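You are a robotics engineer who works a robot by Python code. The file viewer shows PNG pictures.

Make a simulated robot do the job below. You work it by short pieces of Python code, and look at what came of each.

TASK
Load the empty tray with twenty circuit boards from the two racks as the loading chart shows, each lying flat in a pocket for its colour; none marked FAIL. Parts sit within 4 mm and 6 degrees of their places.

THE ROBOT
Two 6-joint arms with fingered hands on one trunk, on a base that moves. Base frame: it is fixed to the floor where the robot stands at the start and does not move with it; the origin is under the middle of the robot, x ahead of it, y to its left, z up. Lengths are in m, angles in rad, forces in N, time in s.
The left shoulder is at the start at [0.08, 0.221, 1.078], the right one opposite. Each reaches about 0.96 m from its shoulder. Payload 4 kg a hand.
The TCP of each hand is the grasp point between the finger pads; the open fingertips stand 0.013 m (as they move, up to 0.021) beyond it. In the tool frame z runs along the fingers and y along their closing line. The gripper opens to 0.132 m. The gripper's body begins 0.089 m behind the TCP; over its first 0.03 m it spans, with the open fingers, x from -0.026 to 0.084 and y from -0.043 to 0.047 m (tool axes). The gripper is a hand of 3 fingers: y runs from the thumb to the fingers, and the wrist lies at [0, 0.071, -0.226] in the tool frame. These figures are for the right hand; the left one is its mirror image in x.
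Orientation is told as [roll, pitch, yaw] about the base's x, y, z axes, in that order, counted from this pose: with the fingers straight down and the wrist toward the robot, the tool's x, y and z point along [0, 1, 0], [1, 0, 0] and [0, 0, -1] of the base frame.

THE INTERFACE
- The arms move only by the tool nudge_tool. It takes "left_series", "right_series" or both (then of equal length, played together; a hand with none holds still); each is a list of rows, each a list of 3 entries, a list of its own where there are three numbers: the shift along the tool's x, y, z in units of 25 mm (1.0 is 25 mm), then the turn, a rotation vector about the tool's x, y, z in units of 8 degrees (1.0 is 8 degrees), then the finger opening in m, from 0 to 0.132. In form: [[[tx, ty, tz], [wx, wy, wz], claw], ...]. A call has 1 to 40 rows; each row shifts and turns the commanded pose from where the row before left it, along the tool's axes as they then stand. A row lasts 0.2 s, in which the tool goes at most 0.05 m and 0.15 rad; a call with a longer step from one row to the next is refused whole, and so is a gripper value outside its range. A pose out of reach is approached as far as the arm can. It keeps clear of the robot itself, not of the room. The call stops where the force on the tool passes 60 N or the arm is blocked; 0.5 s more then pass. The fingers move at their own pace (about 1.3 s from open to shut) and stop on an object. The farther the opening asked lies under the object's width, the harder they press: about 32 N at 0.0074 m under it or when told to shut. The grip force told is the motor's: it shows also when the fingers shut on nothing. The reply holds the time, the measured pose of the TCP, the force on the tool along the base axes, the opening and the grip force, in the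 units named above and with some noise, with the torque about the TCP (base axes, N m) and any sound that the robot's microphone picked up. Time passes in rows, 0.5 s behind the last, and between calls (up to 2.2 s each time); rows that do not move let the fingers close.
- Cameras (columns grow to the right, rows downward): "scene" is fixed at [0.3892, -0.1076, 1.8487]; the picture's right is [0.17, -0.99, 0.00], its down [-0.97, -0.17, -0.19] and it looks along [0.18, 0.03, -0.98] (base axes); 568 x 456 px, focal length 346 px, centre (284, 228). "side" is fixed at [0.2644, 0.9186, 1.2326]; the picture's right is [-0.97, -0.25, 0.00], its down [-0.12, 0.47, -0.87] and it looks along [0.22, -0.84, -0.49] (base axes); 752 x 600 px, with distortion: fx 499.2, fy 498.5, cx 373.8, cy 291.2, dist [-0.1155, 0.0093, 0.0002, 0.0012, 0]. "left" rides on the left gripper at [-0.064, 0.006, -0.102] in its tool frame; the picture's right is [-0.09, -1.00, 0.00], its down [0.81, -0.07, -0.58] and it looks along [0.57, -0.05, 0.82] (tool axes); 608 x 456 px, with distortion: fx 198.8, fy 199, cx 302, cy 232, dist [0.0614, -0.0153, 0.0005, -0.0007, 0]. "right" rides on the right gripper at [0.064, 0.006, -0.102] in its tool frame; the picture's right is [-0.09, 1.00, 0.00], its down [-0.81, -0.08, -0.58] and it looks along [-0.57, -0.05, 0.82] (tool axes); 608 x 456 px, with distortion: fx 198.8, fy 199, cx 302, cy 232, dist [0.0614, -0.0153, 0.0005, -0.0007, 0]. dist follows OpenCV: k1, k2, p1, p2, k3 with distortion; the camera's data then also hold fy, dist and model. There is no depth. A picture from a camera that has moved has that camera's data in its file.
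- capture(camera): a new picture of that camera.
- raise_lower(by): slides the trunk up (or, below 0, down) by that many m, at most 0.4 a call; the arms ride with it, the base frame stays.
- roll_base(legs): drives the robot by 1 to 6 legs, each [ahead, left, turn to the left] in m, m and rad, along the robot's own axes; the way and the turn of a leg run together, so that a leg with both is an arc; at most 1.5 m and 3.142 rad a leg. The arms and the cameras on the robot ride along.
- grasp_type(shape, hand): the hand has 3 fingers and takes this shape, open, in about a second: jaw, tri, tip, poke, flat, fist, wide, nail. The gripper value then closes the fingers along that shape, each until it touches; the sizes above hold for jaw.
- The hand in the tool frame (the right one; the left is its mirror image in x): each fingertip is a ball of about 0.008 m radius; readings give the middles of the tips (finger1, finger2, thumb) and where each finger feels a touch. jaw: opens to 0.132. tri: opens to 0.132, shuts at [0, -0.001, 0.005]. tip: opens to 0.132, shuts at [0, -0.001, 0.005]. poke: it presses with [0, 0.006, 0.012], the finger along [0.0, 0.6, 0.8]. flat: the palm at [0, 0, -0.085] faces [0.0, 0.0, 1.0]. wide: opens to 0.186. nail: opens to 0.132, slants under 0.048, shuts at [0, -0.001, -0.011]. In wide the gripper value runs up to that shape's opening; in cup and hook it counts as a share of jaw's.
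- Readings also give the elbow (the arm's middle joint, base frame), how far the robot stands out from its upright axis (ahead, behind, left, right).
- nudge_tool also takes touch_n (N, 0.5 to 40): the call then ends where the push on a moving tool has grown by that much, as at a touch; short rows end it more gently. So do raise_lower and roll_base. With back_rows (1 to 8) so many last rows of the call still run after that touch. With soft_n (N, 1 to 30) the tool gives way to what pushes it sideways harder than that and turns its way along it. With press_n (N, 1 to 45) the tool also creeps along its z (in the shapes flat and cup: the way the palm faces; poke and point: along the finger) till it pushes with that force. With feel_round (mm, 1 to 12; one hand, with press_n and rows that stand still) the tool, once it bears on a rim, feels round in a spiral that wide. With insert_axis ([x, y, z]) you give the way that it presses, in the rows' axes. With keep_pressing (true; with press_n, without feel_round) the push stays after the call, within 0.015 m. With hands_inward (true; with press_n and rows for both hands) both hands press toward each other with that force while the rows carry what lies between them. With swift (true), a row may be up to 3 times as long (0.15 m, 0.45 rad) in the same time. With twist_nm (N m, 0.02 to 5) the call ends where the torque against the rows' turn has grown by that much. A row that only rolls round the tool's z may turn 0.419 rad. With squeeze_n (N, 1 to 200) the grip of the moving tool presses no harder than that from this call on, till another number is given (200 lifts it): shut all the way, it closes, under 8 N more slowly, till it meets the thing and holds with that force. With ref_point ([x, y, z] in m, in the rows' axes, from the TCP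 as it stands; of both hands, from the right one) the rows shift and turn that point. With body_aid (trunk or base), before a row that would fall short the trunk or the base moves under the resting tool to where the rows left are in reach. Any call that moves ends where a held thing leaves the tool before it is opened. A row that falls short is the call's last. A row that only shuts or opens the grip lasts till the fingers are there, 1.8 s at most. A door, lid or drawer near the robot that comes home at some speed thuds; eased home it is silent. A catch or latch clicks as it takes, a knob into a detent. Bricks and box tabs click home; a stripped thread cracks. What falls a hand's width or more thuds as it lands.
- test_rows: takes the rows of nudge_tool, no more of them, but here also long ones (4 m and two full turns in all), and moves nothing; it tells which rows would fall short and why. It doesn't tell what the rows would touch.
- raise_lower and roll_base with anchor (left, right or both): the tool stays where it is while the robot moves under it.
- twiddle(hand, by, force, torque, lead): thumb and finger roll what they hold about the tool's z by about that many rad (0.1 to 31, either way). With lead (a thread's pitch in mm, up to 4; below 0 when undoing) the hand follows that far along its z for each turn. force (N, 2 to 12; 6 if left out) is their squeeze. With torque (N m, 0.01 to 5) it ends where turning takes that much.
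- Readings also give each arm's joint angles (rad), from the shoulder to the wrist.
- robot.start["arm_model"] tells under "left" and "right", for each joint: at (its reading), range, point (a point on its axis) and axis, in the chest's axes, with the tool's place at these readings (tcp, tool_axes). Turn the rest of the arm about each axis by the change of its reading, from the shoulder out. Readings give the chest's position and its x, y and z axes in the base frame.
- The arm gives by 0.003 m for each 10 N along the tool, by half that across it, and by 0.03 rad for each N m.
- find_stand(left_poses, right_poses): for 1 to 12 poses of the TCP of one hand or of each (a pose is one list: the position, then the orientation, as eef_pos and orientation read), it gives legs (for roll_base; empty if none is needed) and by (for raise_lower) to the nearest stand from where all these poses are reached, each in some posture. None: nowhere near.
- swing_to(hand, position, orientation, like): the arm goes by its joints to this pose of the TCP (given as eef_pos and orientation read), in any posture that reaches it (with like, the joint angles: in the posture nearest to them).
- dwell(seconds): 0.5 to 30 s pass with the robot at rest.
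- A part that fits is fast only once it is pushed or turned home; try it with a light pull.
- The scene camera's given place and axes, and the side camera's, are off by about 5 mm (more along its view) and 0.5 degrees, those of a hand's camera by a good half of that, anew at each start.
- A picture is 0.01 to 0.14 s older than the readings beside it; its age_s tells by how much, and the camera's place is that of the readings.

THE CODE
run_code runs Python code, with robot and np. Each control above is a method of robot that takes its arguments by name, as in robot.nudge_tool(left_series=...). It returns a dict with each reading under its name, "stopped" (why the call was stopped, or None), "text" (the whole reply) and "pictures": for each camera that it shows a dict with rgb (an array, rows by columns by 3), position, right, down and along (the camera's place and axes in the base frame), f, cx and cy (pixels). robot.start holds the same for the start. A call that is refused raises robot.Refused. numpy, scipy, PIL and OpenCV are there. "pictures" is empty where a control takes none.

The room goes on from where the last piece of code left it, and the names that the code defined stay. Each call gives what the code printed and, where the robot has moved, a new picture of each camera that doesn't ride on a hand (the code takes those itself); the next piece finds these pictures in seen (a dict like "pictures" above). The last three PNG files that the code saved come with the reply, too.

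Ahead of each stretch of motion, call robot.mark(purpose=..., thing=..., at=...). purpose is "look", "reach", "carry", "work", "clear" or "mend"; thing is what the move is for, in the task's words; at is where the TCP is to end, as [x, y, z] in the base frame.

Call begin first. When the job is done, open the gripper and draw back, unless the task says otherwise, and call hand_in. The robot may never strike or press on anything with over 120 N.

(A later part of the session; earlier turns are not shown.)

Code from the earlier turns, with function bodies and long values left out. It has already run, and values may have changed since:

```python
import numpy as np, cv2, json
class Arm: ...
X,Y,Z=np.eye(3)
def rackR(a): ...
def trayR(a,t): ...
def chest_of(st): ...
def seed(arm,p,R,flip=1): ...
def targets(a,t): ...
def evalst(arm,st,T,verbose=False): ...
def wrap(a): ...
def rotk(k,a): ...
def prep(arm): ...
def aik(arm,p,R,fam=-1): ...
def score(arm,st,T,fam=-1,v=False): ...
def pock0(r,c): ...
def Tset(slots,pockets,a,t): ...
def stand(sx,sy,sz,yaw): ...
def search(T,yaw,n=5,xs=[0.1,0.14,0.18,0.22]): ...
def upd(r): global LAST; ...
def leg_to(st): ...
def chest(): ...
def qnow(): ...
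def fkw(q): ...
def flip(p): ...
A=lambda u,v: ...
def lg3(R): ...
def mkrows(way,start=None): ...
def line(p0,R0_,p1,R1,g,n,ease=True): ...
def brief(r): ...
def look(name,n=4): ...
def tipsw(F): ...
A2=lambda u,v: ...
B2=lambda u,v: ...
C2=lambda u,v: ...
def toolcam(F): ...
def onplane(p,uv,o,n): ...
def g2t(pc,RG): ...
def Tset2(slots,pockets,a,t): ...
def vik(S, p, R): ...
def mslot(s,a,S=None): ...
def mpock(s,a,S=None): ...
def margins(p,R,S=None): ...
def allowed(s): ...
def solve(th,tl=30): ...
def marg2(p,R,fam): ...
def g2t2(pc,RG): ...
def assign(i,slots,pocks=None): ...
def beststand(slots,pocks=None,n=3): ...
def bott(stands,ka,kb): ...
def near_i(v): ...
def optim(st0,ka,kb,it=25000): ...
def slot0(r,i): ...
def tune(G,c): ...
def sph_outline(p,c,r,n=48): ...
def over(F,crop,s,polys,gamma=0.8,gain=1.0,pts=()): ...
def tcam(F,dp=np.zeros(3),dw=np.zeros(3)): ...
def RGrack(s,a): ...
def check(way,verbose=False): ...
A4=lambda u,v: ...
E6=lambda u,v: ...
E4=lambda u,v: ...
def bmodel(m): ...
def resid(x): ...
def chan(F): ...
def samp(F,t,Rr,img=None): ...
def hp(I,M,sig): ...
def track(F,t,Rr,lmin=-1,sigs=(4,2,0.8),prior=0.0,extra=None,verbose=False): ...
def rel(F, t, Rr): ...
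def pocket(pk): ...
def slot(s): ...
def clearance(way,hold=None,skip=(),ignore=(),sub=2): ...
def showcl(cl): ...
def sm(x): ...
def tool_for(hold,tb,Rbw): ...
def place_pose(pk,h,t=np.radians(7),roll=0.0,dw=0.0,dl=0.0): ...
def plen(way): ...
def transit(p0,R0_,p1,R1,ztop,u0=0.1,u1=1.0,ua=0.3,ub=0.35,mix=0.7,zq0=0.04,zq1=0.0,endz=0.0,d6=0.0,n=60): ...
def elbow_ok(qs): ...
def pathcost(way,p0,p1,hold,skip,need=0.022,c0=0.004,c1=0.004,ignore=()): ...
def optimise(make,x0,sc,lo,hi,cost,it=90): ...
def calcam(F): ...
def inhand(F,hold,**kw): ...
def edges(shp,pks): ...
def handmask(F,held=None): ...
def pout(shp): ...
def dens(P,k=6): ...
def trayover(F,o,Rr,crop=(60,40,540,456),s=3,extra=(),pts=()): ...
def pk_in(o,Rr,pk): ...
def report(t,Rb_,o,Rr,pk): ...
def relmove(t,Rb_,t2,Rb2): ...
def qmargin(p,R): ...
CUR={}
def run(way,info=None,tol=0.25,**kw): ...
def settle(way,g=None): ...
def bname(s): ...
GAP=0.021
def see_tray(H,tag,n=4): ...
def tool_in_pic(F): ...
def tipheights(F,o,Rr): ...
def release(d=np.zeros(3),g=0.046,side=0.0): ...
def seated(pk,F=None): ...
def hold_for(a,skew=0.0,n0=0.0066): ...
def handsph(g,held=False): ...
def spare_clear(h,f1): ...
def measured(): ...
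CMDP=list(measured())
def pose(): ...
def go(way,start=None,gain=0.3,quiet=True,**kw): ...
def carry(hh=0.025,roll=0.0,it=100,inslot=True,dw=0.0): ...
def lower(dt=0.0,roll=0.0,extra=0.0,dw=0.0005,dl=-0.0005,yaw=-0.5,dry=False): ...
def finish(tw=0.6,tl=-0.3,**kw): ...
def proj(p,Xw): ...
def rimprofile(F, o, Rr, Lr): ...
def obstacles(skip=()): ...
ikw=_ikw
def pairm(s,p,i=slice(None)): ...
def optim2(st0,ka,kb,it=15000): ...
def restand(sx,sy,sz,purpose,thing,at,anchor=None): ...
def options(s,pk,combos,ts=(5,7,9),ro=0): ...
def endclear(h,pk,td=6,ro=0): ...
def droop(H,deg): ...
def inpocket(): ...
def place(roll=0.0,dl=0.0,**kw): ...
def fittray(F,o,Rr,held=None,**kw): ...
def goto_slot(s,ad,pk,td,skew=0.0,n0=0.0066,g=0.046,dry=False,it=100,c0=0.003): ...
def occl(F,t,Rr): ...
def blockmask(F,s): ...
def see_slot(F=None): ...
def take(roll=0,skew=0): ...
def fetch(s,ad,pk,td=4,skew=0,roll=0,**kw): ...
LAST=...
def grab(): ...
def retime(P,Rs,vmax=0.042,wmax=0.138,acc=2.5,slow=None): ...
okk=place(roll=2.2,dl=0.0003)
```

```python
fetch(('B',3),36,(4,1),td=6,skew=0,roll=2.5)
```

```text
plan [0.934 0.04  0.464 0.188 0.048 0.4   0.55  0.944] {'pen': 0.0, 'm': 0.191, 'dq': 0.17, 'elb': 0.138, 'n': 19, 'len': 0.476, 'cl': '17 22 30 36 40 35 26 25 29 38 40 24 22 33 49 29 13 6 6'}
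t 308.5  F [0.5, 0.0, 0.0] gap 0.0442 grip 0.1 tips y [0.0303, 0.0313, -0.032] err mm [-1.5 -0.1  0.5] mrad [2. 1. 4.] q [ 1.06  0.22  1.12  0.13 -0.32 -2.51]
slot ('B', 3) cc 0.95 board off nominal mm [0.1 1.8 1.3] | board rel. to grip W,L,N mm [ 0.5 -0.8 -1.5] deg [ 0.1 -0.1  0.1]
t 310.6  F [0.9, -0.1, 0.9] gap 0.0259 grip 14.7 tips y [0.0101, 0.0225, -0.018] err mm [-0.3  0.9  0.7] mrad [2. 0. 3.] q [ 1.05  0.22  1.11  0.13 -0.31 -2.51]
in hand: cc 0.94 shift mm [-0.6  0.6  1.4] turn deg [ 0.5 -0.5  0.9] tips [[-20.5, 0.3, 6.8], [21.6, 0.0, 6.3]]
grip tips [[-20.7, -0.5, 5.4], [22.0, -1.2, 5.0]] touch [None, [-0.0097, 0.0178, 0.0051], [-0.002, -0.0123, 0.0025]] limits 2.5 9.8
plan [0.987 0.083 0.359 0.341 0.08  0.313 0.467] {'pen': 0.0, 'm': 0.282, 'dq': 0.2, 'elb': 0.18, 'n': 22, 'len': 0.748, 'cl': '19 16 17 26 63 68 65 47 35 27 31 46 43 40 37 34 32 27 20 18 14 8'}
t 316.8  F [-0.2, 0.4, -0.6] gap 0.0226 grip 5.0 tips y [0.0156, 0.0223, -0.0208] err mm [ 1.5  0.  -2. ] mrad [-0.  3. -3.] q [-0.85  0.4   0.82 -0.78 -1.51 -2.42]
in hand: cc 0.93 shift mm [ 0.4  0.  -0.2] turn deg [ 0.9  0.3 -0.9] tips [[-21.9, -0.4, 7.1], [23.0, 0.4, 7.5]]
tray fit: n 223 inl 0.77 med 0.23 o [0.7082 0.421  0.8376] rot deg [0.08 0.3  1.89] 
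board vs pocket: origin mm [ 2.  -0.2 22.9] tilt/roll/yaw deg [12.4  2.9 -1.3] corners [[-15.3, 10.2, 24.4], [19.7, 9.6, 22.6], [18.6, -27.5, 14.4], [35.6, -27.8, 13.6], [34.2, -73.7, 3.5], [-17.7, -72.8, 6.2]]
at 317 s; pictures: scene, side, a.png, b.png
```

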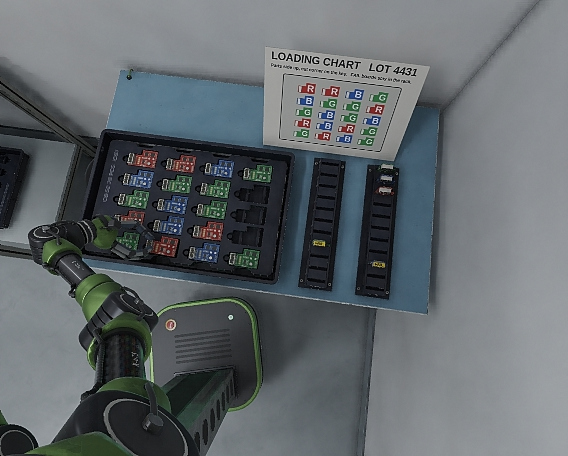

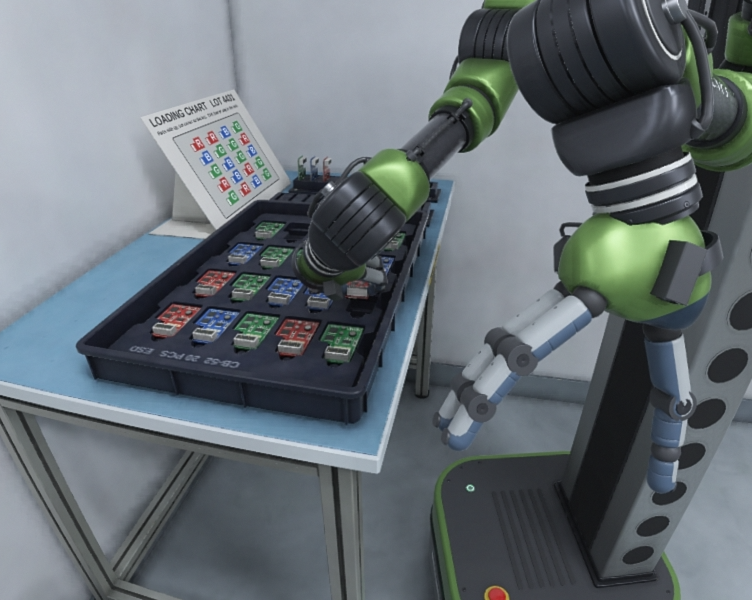

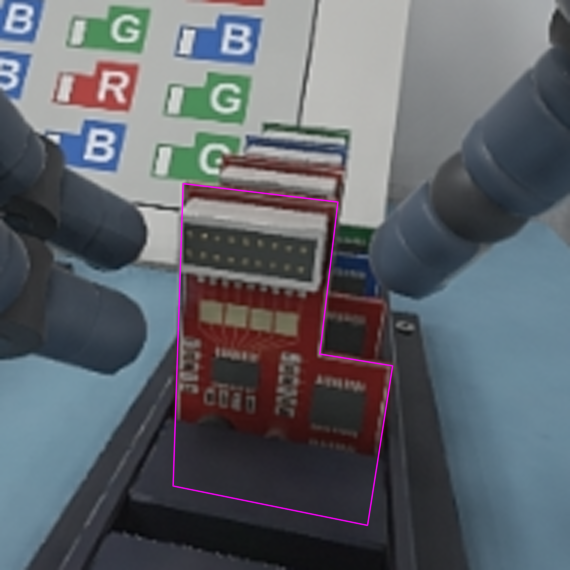

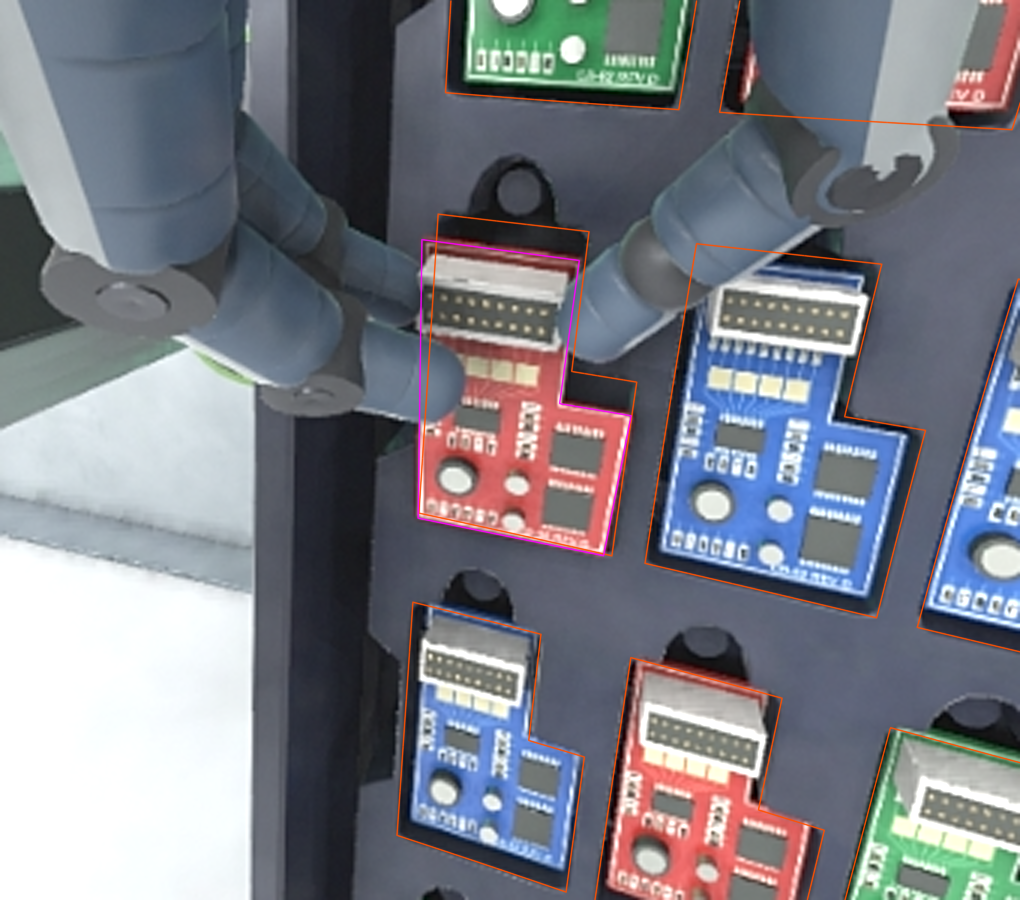

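```python
okk=place(roll=2.2,dl=0.0003,dt=-0.5); print(okk)
```

```text
move mm [ -1.6   1.4 -19.4] turn [-0.5 -0.8  0.3] final h 3.4 tilt 6.2
t 318.5  F [1.2, 0.0, 0.2] gap 0.0225 grip 5.2 tips y [0.0156, 0.0223, -0.0204] err mm [ 2.5 -0.7 -0.5] mrad [-6.  4. -0.] q [-0.86  0.46  0.65 -0.81 -1.44 -2.34]
in hand: cc 0.93 shift mm [-0.1 -0.4  0.4] turn deg [-4.1 -0.2  0.1] tips [[-21.8, -0.4, 6.7], [22.6, 0.2, 6.4]]
tray fit: n 195 inl 0.82 med 0.18 o [0.7075 0.4222 0.8375] rot deg [0.21 0.3  1.94] 
board vs pocket: origin mm [ 2.6 -0.4  4.9] tilt/roll/yaw deg [ 7.4  1.8 -0.6] corners [[-14.9, 9.8, 5.2], [20.1, 9.5, 4.1], [19.6, -28.1, -0.8], [36.6, -28.3, -1.4], [36.0, -74.9, -7.5], [-16.0, -74.4, -5.8]]
gaps mm [ 5.   3.9 -0.2  0.3  0.2  0.8  2.4  2.7  2.3]
not clear of the edges
False
at 318 s; pictures: scene, side, c.png
```

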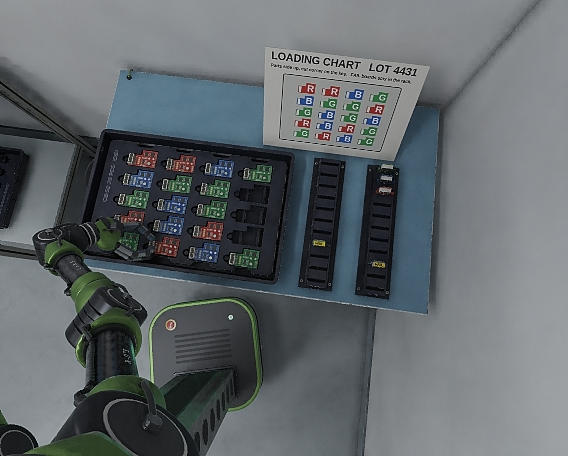

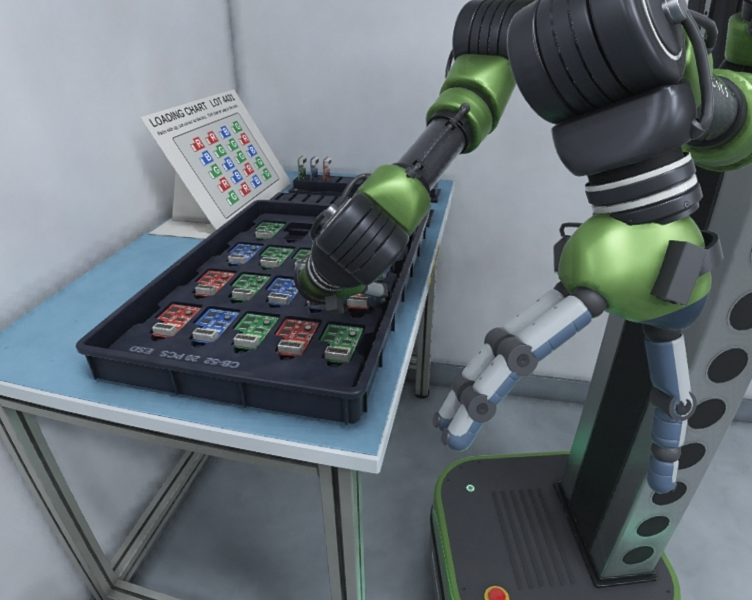

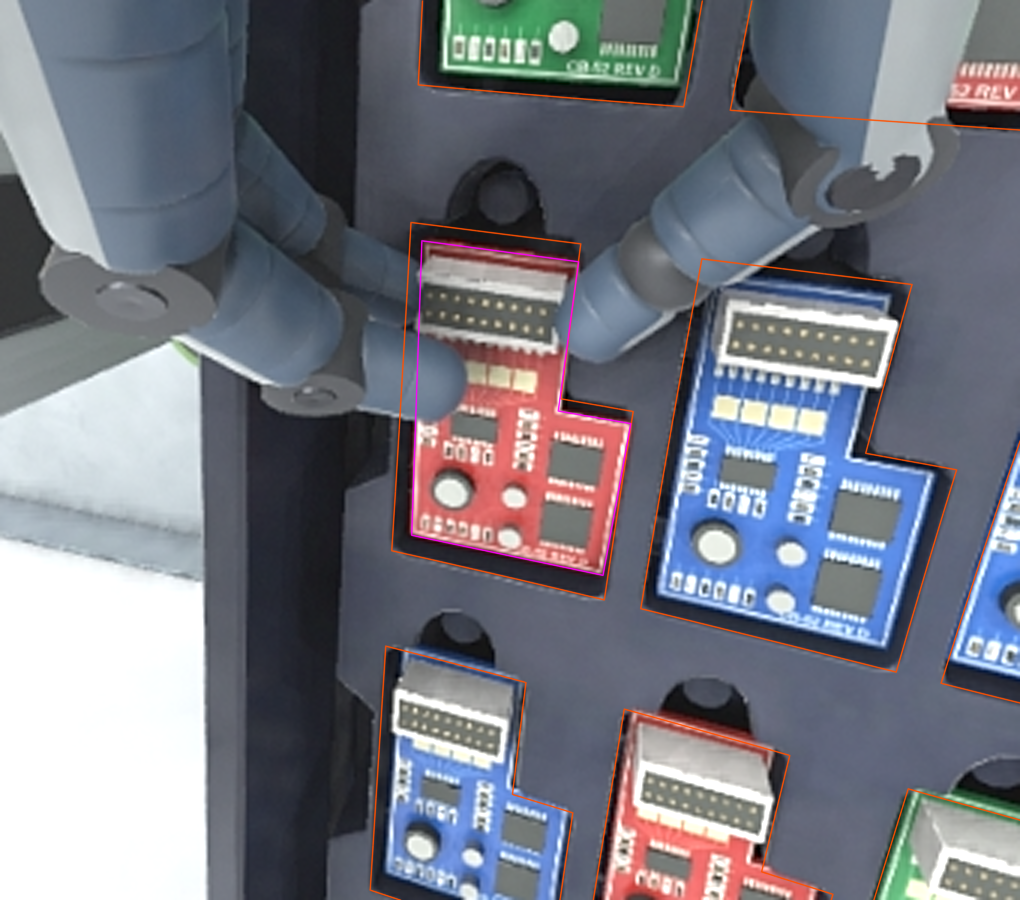

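```python
print(LAST.get('right_touch'), LAST['right_contact_force'], LAST['right_ft_torque'])
p,R=pose(); print(p, measured()[0])
H=CUR['H']
for d in (0,-0.001,-0.002):
    print(d,[(round(float(a*1000),1),w) for a,w in clearance([(p+d*X,R,GAP)],(H[0]+H[1][:,2]*0.5,H[1]),ignore=('insert',))],[(round(float(a*1000),1),w) for a,w in clearance([(p+d*X+0.0008*Z+0.0009*X,R,0.034)],ignore=('insert',(4,1)))])
F=see_tray(CUR['H'],'l',6)
```

```text
[None, [-0.01, 0.0165, 0.0052], [-0.0019, -0.0142, 0.0033]] [1.2, 0.0, 0.2] [0.0, 0.01, -0.03]
[0.4529 0.2931 0.858 ] [0.4554 0.2924 0.8575]
0 [(3.5, (15, 'rim near'))] [(3.6, (15, 'rim near'))]
-0.001 [(2.7, (15, 'rim near'))] [(2.9, (15, 'rim near'))]
-0.002 [(1.9, (15, 'rim near'))] [(2.2, (15, 'rim near'))]
in hand: cc 0.93 shift mm [-0. -0. -0.] turn deg [-0. -0.  0.] tips [[-21.8, -0.4, 6.8], [22.6, 0.2, 6.4]]
tray fit: n 196 inl 0.81 med 0.18 o [0.7075 0.4222 0.8375] rot deg [0.21 0.3  1.94] 
board vs pocket: origin mm [ 2.6 -0.5  4.9] tilt/roll/yaw deg [ 7.4  1.8 -0.6] corners [[-14.9, 9.8, 5.2], [20.1, 9.5, 4.1], [19.6, -28.2, -0.9], [36.6, -28.3, -1.4], [36.0, -74.9, -7.5], [-16.0, -74.5, -5.8]]
at 318 s; pictures: c.png
```

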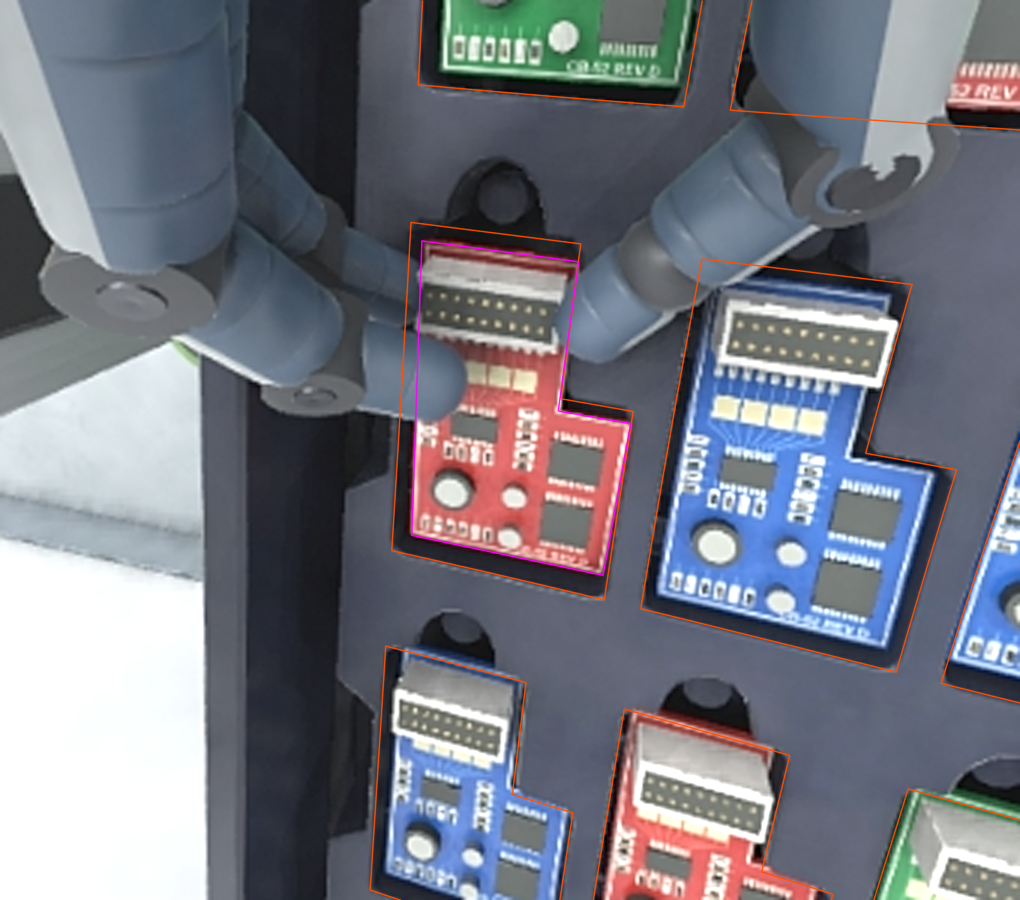

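```python
p,R=pose(); Rr=CUR['Rr']; d=Rr@np.array([-0.0020,0.0002,-0.0005])
run([(p+d,R,GAP),(p+d,R,GAP)],gain=0.0); F=see_tray(CUR['H'],'l')
okk=finish(tw=0.2,tl=-0.3,g=0.040,side=0.0015); print(okk)
```

```text
t 319.6  F [-0.2, 0.2, -0.3] gap 0.0213 grip 5.5 tips y [0.0133, 0.0223, -0.0204] err mm [ 1.5  0.  -0.7] mrad [-6.  4. -0.] q [-0.87  0.46  0.65 -0.8  -1.45 -2.33]
in hand: cc 0.93 shift mm [-0.6 -0.1  0.1] turn deg [-0.2 -0.6  0.6] tips [[-21.2, -0.2, 6.9], [23.2, -0.0, 6.1]]
tray fit: n 185 inl 0.83 med 0.17 o [0.7078 0.4218 0.8368] rot deg [0.08 0.29 1.92] 
board vs pocket: origin mm [-0.5  0.1  4.3] tilt/roll/yaw deg [ 7.2  1.2 -0. ] corners [[-18.0, 10.2, 4.3], [17.0, 10.2, 3.6], [16.9, -27.5, -1.2], [33.9, -27.5, -1.6], [33.8, -74.1, -7.5], [-18.2, -74.1, -6.4]]
gaps mm [1.9 1.7 2.9 2.9 2.9 3.  2.  2.  3.1]
t 321.8  F [0.7, -0.1, -1.2] gap 0.0399 grip 0.1 tips y [0.0266, 0.028, -0.0305] err mm [ 2.1 -1.2 -1.6] mrad [-6.  4. -0.] q [-0.86  0.43  0.73 -0.8  -1.48 -2.37]
tray fit: n 210 inl 0.80 med 0.18 o [0.7079 0.4228 0.8383] rot deg [0.22 0.18 1.98] 
board vs pocket: origin mm [-0.8  0.2 -5.5] tilt/roll/yaw deg [-0.1 -0.1  0.1] corners [[-18.3, 10.2, -7.1], [16.7, 10.2, -7.1], [16.8, -27.8, -7.0], [33.8, -27.7, -7.0], [33.8, -74.7, -6.9], [-18.2, -74.8, -7.0]]
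SEATED (4, 1) cc 0.94
True
at 322 s; pictures: scene, side, c.png
```

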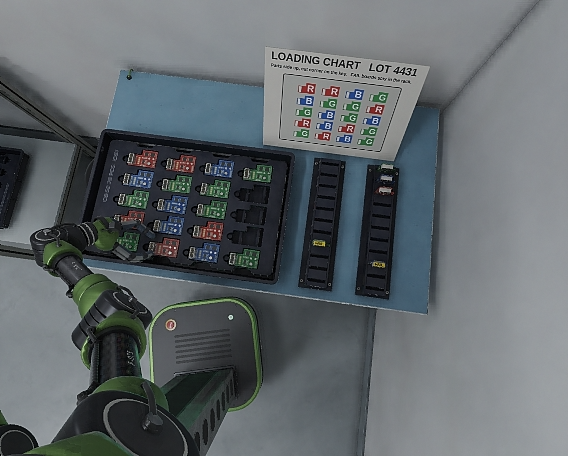

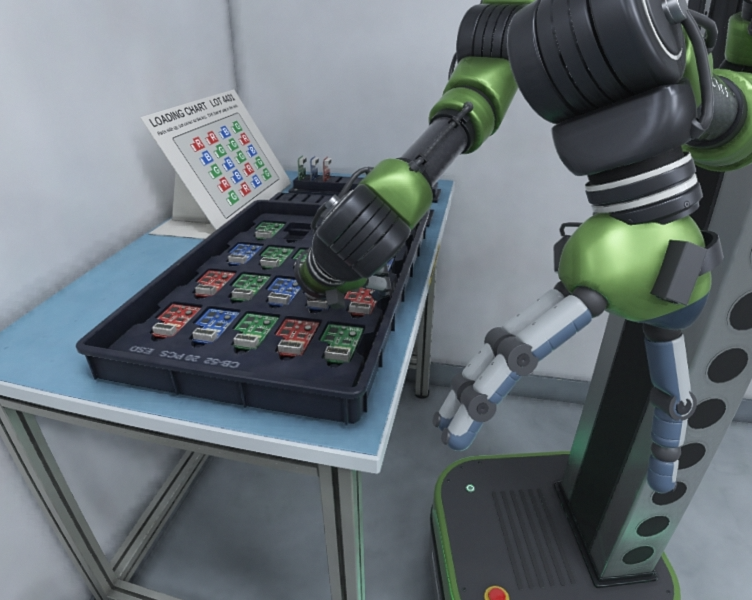

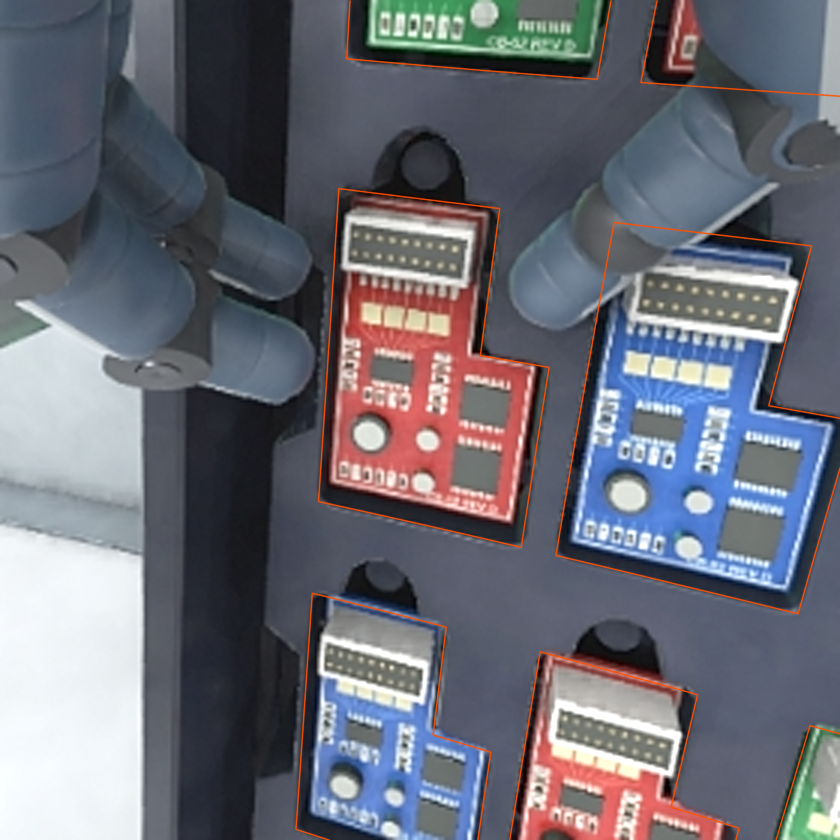

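```python
CMDP[0]=CMDP[0]+np.array([0.0008,-0.0003,-0.0005])
for s,pk in ((('B',2),(1,3)),(('B',1),(2,3)),(('B',0),(3,3))):
    options(s,pk,[(28,2),(30,2),(32,2),(32,3),(30,0)])
    print('   ',[endclear(hold_for(np.radians(a),np.radians(2)),pk,5,0) for a in (28,32)])
    for a in (28,32):
        h=hold_for(np.radians(a),np.radians(2)); pg,Rg_=tool_for(h,*slot(s)); print('   slot',a,ikw(pg,Rg_).round(2))
```

```text
('B', 2) (1, 3) a 28 skew 2 slot 0.34 pocket {5: 0.28, 7: 0.26, 9: 0.23}
('B', 2) (1, 3) a 30 skew 2 slot 0.3 pocket {5: 0.26, 7: 0.23, 9: 0.21}
('B', 2) (1, 3) a 32 skew 2 slot 0.26 pocket {5: 0.23, 7: 0.21, 9: 0.19}
('B', 2) (1, 3) a 32 skew 3 slot 0.27 pocket {5: 0.25, 7: 0.23, 9: 0.21}
('B', 2) (1, 3) a 30 skew 0 slot 0.29 pocket {5: 0.22, 7: 0.19, 9: 0.17}
    [[(14.7, (27, (0, 3))), (10.6, (26, (0, 3)))], [(15.2, (27, (0, 3))), (11.2, (26, (0, 3)))]]
   slot 28 [ 0.95  0.34  1.   -0.3  -0.44 -2.11]
   slot 32 [ 0.97  0.32  1.   -0.25 -0.36 -2.13]
('B', 1) (2, 3) a 28 skew 2 slot 0.3 pocket {5: 0.25, 7: 0.23, 9: 0.22}
('B', 1) (2, 3) a 30 skew 2 slot 0.26 pocket {5: 0.23, 7: 0.22, 9: 0.2}
('B', 1) (2, 3) a 32 skew 2 slot 0.22 pocket {5: 0.22, 7: 0.2, 9: 0.19}
('B', 1) (2, 3) a 32 skew 3 slot 0.23 pocket {5: 0.24, 7: 0.22, 9: 0.21}
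('B', 1) (2, 3) a 30 skew 0 slot 0.24 pocket {5: 0.19, 7: 0.18, 9: 0.16}
    [[(29.1, (37, (2, 2))), (32.1, (37, (2, 2)))], [(37.7, (37, (2, 2))), (40.7, (37, (2, 2)))]]
   slot 28 [ 0.91  0.45  0.83 -0.43 -0.4  -1.96]
   slot 32 [ 0.92  0.42  0.84 -0.41 -0.32 -1.95]
('B', 0) (3, 3) a 28 skew 2 slot 0.23 pocket {5: 0.28, 7: 0.27, 9: 0.26}
('B', 0) (3, 3) a 30 skew 2 slot 0.19 pocket {5: 0.27, 7: 0.26, 9: 0.25}
('B', 0) (3, 3) a 32 skew 2 slot 0.16 pocket {5: 0.26, 7: 0.25, 9: 0.24}
('B', 0) (3, 3) a 32 skew 3 slot 0.17 pocket {5: 0.28, 7: 0.27, 9: 0.26}
('B', 0) (3, 3) a 30 skew 0 slot 0.16 pocket {5: 0.23, 7: 0.22, 9: 0.21}
    [[(14.4, (14, (4, 3))), (14.8, (14, (4, 3)))], [(14.8, (14, (4, 3))), (15.2, (13, (4, 3)))]]
   slot 28 [ 0.87  0.6   0.57 -0.65 -0.33 -1.72]
   slot 32 [ 0.88  0.57  0.6  -0.68 -0.26 -1.65]
at 322 s; pictures: none, as the robot has not moved
```

```python
fetch(('B',2),32,(1,3),td=4,skew=2)
```

```text
plan [0.928 0.04  0.375 0.129 0.048 0.134 0.154 0.993] {'pen': 0.0, 'm': 0.28, 'dq': 0.19, 'elb': 0.19, 'n': 20, 'len': 0.706, 'cl': '11 14 18 21 21 30 34 38 42 42 27 30 39 54 68 62 27 12 5 6'}
t 327.0  F [0.1, 1.0, -1.6] gap 0.046 grip 0.2 tips y [0.0309, 0.0299, -0.0319] err mm [ 1.4 -0.3  0.5] mrad [-2.  4. -1.] q [ 0.97  0.32  1.01 -0.26 -0.37 -2.12]
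slot ('B', 2) cc 0.96 board off nominal mm [0.1 0.5 0.9] | board rel. to grip W,L,N mm [ 0.2 -0.4  1. ] deg [ 0.2  0.2 -0.1]
t 329.1  F [0.7, -1.1, -0.4] gap 0.0269 grip 15.3 tips y [0.012, 0.0237, -0.0184] err mm [1.4 0.3 0.4] mrad [-1.  3. -1.] q [ 0.97  0.31  1.01 -0.26 -0.37 -2.12]
in hand: cc 0.94 shift mm [-0.9  0.4  0.9] turn deg [ 0.8 -0.2  1.2] tips [[-21.6, 0.7, 6.1], [22.3, 1.1, 8.3]]
grip tips [[-20.4, -0.2, 5.1], [22.3, -1.1, 6.4]] touch [None, [-0.0103, 0.0181, 0.005], [-0.0015, -0.0119, 0.0021]] limits 2.5 9.8
plan [1.019 0.061 0.429 0.214 0.411 0.215 0.756] {'pen': 0.0, 'm': 0.152, 'dq': 0.16, 'elb': 0.27, 'n': 20, 'len': 0.517, 'cl': '20 16 14 20 42 72 86 80 73 57 44 35 29 25 23 23 24 32 20 10'}
t 335.2  F [0.8, 0.4, 0.0] gap 0.0215 grip 2.5 tips y [0.0146, 0.0218, -0.0207] err mm [-0.3  2.1  0.9] mrad [ 3. -3. -5.] q [-0.24  0.3   0.91 -1.03 -1.1  -2.76]
in hand: cc 0.91 shift mm [ 0.1 -0.9 -0.8] turn deg [ 1.7  0.1 -0.4] tips [[-20.8, 0.8, 7.8], [23.2, 1.6, 8.1]]
tray fit: n 155 inl 0.89 med 0.19 o [0.7066 0.4228 0.8383] rot deg [-0.05  0.09  2.  ] 
board vs pocket: origin mm [-0.1 -1.4 22.9] tilt/roll/yaw deg [11.5 -0.1 -0.6] corners [[-17.5, 8.9, 23.3], [17.5, 8.5, 23.3], [17.1, -28.7, 15.7], [34.1, -28.9, 15.7], [33.6, -75.0, 6.4], [-18.4, -74.4, 6.4]]
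at 335 s; pictures: scene, side, a.png, b.png
```

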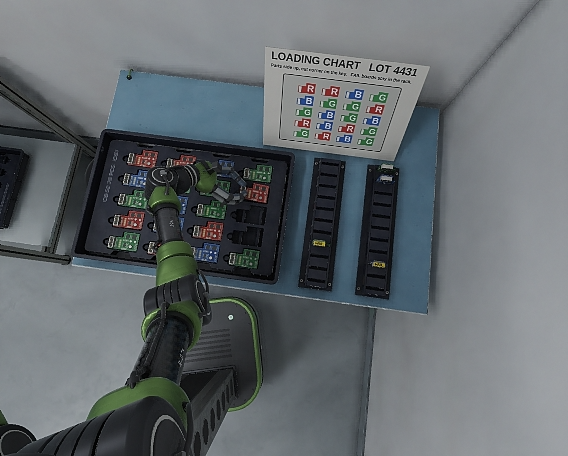

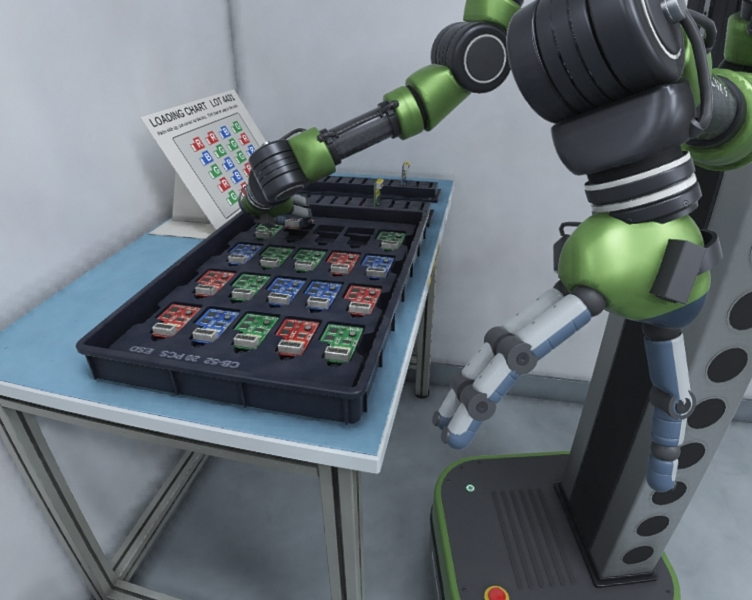

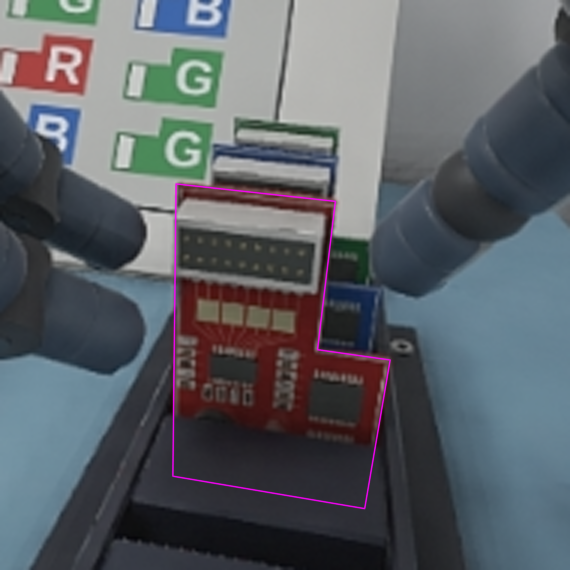

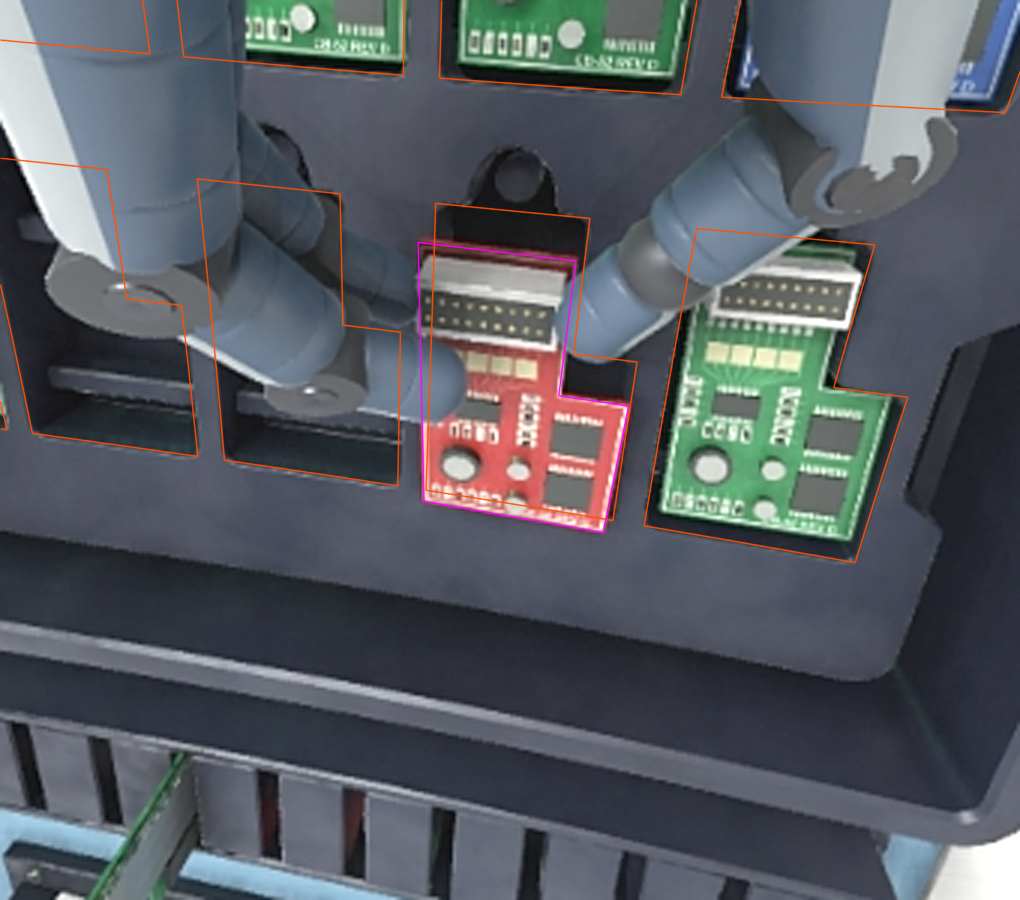

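```python
okk=place(dl=0.0005); print(okk)
```

```text
move mm [  0.7   2.6 -20.2] turn [-0.   0.  -0.1] final h 2.8 tilt 6.7
t 336.9  F [0.1, -0.8, -0.3] gap 0.0235 grip 12.4 tips y [0.0146, 0.0215, -0.0207] err mm [-0.5 -0.1  0.4] mrad [ 2. -3. -3.] q [-0.24  0.35  0.76 -1.07 -1.06 -2.67]
in hand: cc 0.94 shift mm [0.4 0.1 0.5] turn deg [-4.3 -0.   0.2] tips [[-21.0, 1.7, 7.2], [22.8, 0.8, 7.6]]
tray fit: n 185 inl 0.85 med 0.19 o [0.7077 0.4225 0.8377] rot deg [-0.04  0.06  2.  ] 
board vs pocket: origin mm [0.9 0.7 3.4] tilt/roll/yaw deg [ 7.3 -0.1 -0.5] corners [[-16.5, 11.0, 3.1], [18.5, 10.7, 3.1], [18.2, -27.0, -1.7], [35.2, -27.1, -1.7], [34.8, -73.8, -7.7], [-17.2, -73.3, -7.7]]
gaps mm [3.4 2.7 1.4 1.7 1.6 2.  1.2 1.5 3.5]
t 339.0  F [-0.2, -0.1, 0.0] gap 0.0438 grip 0.0 tips y [0.0316, 0.0308, -0.0319] err mm [-0.2  0.6  0.7] mrad [ 4. -4.  1.] q [-0.24  0.32  0.85 -1.04 -1.08 -2.72]
tray fit: n 168 inl 0.92 med 0.17 o [0.7073 0.4238 0.8385] rot deg [-0.07  0.09  1.97] 
board vs pocket: origin mm [-1.2 -0.5 -5.3] tilt/roll/yaw deg [ 0.1 -0.1  1.4] corners [[-18.9, 9.0, -6.9], [16.0, 9.9, -6.8], [17.0, -28.1, -6.9], [34.0, -27.7, -6.9], [35.2, -74.7, -7.0], [-16.8, -76.0, -7.1]]
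SEATED (1, 3) cc 0.94
True
at 339 s; pictures: scene, side, c.png
```

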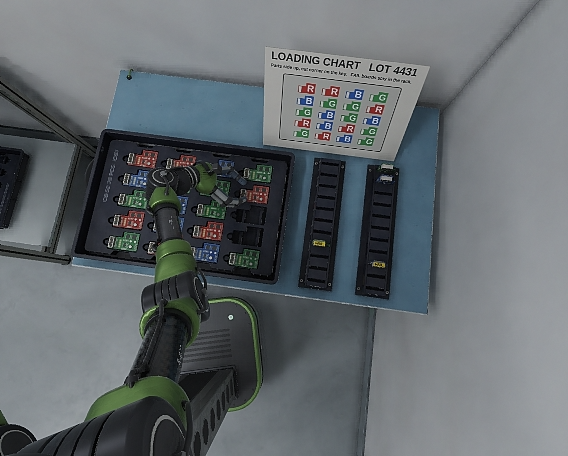

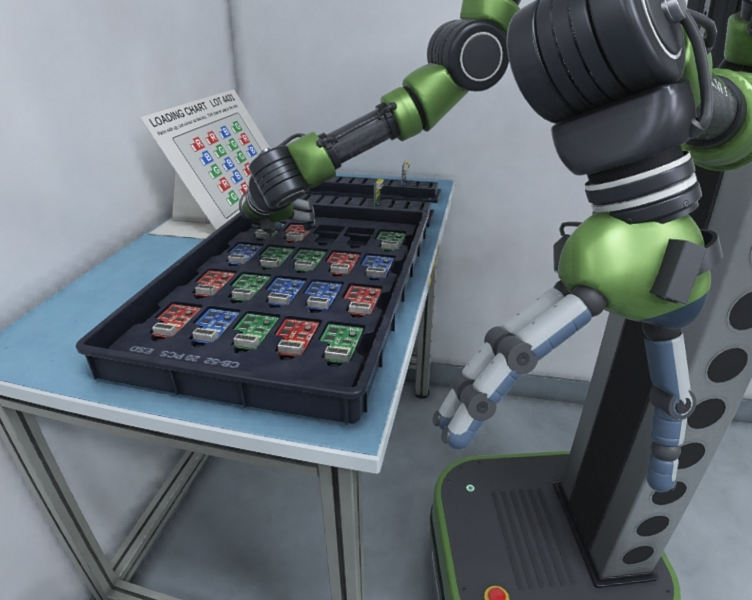

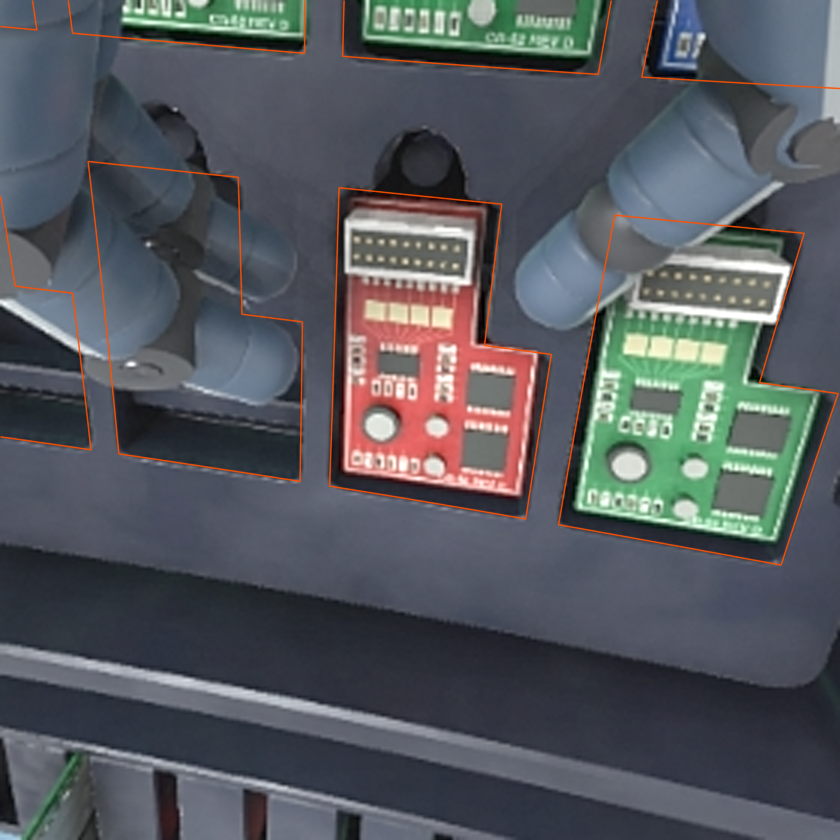

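```python
fetch(('B',1),31,(2,3),td=4,skew=2)
```

```text
plan [ 0.932  0.04   0.388  0.273  0.207 -0.1    0.     0.967] {'pen': 0.0, 'm': 0.17, 'dq': 0.14, 'elb': 0.289, 'n': 18, 'len': 0.439, 'cl': '15 21 29 34 23 26 30 39 55 71 74 72 50 30 20 11 4 6'}
t 343.9  F [0.8, 0.8, 0.4] gap 0.0438 grip 0.1 tips y [0.0316, 0.0308, -0.0319] err mm [-0.2 -1.6 -0.3] mrad [-4.  2. -1.] q [ 0.92  0.42  0.85 -0.41 -0.35 -1.96]
slot ('B', 1) cc 0.95 board off nominal mm [0.8 0.2 0.4] | board rel. to grip W,L,N mm [-0.9 -0.5 -0. ] deg [-0.   0.3 -0.1]
t 346.0  F [0.2, -1.0, 0.9] gap 0.0236 grip 14.7 tips y [0.0101, 0.0226, -0.0182] err mm [-0.2 -0.9  1.2] mrad [-2. -0.  1.] q [ 0.92  0.42  0.86 -0.41 -0.35 -1.96]
in hand: cc 0.94 shift mm [-1.1 -0.1  0.4] turn deg [ 0.3 -0.3  0.9] tips [[-20.4, 1.0, 5.9], [22.0, 0.3, 6.9]]
grip tips [[-20.2, 0.2, 5.6], [22.5, -0.5, 6.8]] touch [None, [-0.0097, 0.0175, 0.0049], [-0.0016, -0.012, 0.0037]] limits 2.5 9.8
plan [1.014 0.03  0.255 0.385 0.729 0.343 0.218] {'pen': 0.0, 'm': 0.206, 'dq': 0.17, 'elb': 0.23, 'n': 21, 'len': 0.569, 'cl': '20 16 14 23 45 72 99 89 71 59 51 44 39 34 31 27 27 30 25 17 10'}
t 352.1  F [-0.1, 0.8, -0.9] gap 0.0228 grip 6.8 tips y [0.0137, 0.022, -0.0185] err mm [-1.3  2.5 -0. ] mrad [-0.  2. -4.] q [-0.33  0.13  1.13 -1.01 -1.21 -2.78]
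in hand: cc 0.93 shift mm [-0.2 -0.7 -0.4] turn deg [-0.4 -0.5  0.2] tips [[-20.7, 0.9, 7.4], [21.3, 0.4, 7.3]]
tray fit: n 146 inl 0.76 med 0.22 o [0.7097 0.422  0.8385] rot deg [-0.09  0.2   1.63] 
board vs pocket: origin mm [-1.4 -1.1 22.9] tilt/roll/yaw deg [ 9.2 -0.7  0.3] corners [[-18.9, 8.9, 22.7], [16.1, 9.0, 23.2], [16.3, -28.5, 17.1], [33.3, -28.4, 17.4], [33.6, -74.8, 9.9], [-18.4, -75.0, 9.2]]
at 352 s; pictures: scene, side, a.png, b.png
```

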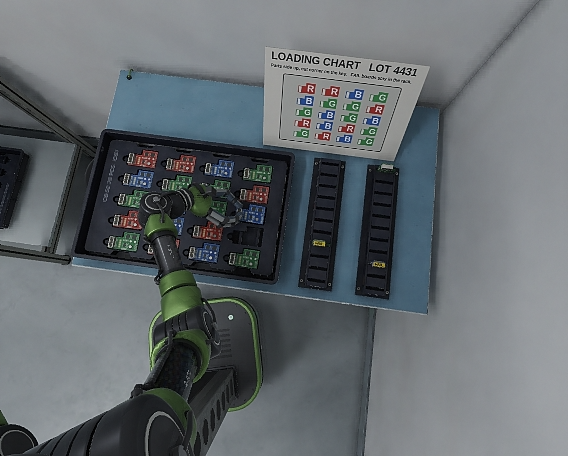

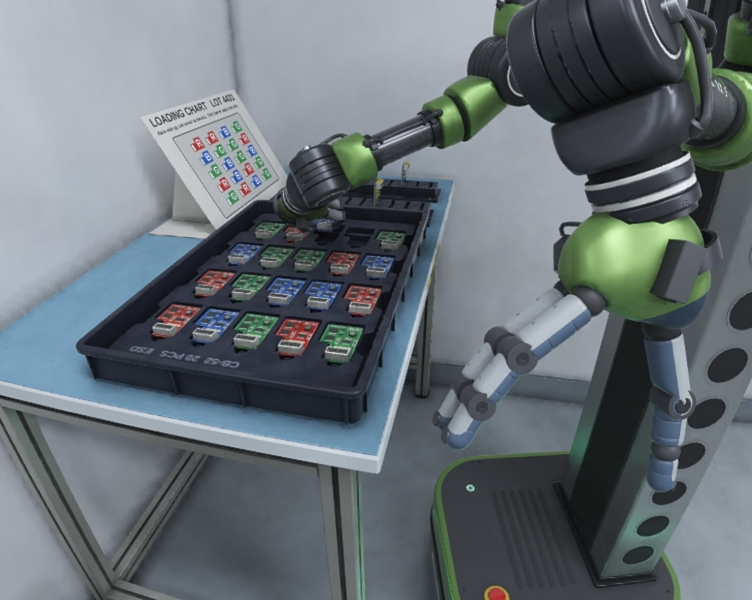

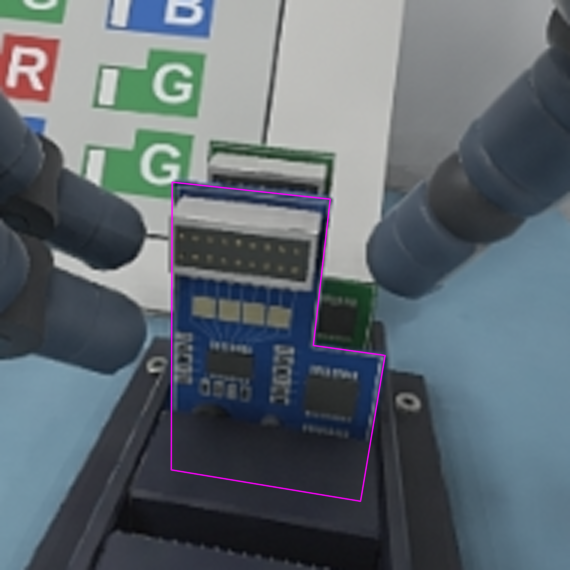

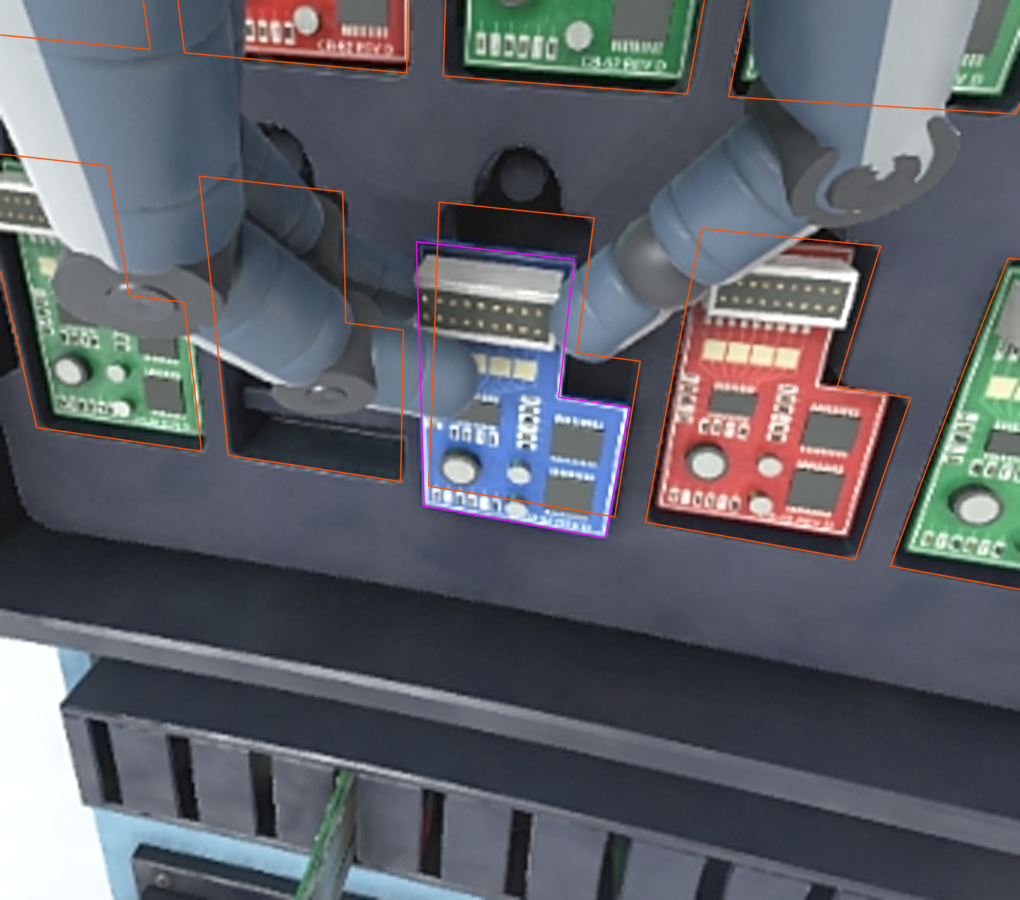

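```python
okk=place(dl=0.0003); print(okk)
```

```text
move mm [  2.1   1.7 -20.2] turn [-0.   0.7 -0.9] final h 2.8 tilt 6.8
t 353.4  F [0.7, -0.7, -0.1] gap 0.0229 grip 7.1 tips y [0.0137, 0.022, -0.0198] err mm [0.6 0.  1.4] mrad [-3. -4.  7.] q [-0.32  0.17  1.01 -1.03 -1.18 -2.71]
in hand: cc 0.93 shift mm [ 0.2 -0.   0. ] turn deg [-0.9 -0.  -0.3] tips [[-20.9, 0.7, 7.4], [22.4, 1.1, 7.2]]
tray fit: n 161 inl 0.75 med 0.18 o [0.708  0.423  0.8381] rot deg [0.03 0.09 1.91] 
board vs pocket: origin mm [1.1 0.1 4.3] tilt/roll/yaw deg [ 8.1 -0.  -0.8] corners [[-16.3, 10.4, 4.2], [18.7, 10.0, 4.1], [18.2, -27.7, -1.2], [35.2, -27.9, -1.2], [34.6, -74.4, -7.8], [-17.4, -73.7, -7.8]]
gaps mm [3.6 2.5 1.1 1.6 1.6 2.2 1.8 2.2 2.8]
t 355.4  F [0.7, -0.4, -0.2] gap 0.0464 grip 0.1 tips y [0.0306, 0.0316, -0.032] err mm [-0.2  0.4  0.7] mrad [-2. -2.  6.] q [-0.32  0.16  1.06 -1.01 -1.2  -2.75]
tray fit: n 150 inl 0.80 med 0.20 o [0.7087 0.4232 0.8396] rot deg [0.1  0.19 1.84] 
board vs pocket: origin mm [ 0.7 -0.1 -4.8] tilt/roll/yaw deg [-0.1  0.  -0.1] corners [[-16.8, 9.9, -6.4], [18.2, 9.9, -6.4], [18.2, -28.1, -6.4], [35.2, -28.1, -6.4], [35.1, -75.1, -6.4], [-16.9, -75.1, -6.3]]
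SEATED (2, 3) cc 0.94
True
at 355 s; pictures: scene, side, c.png
```

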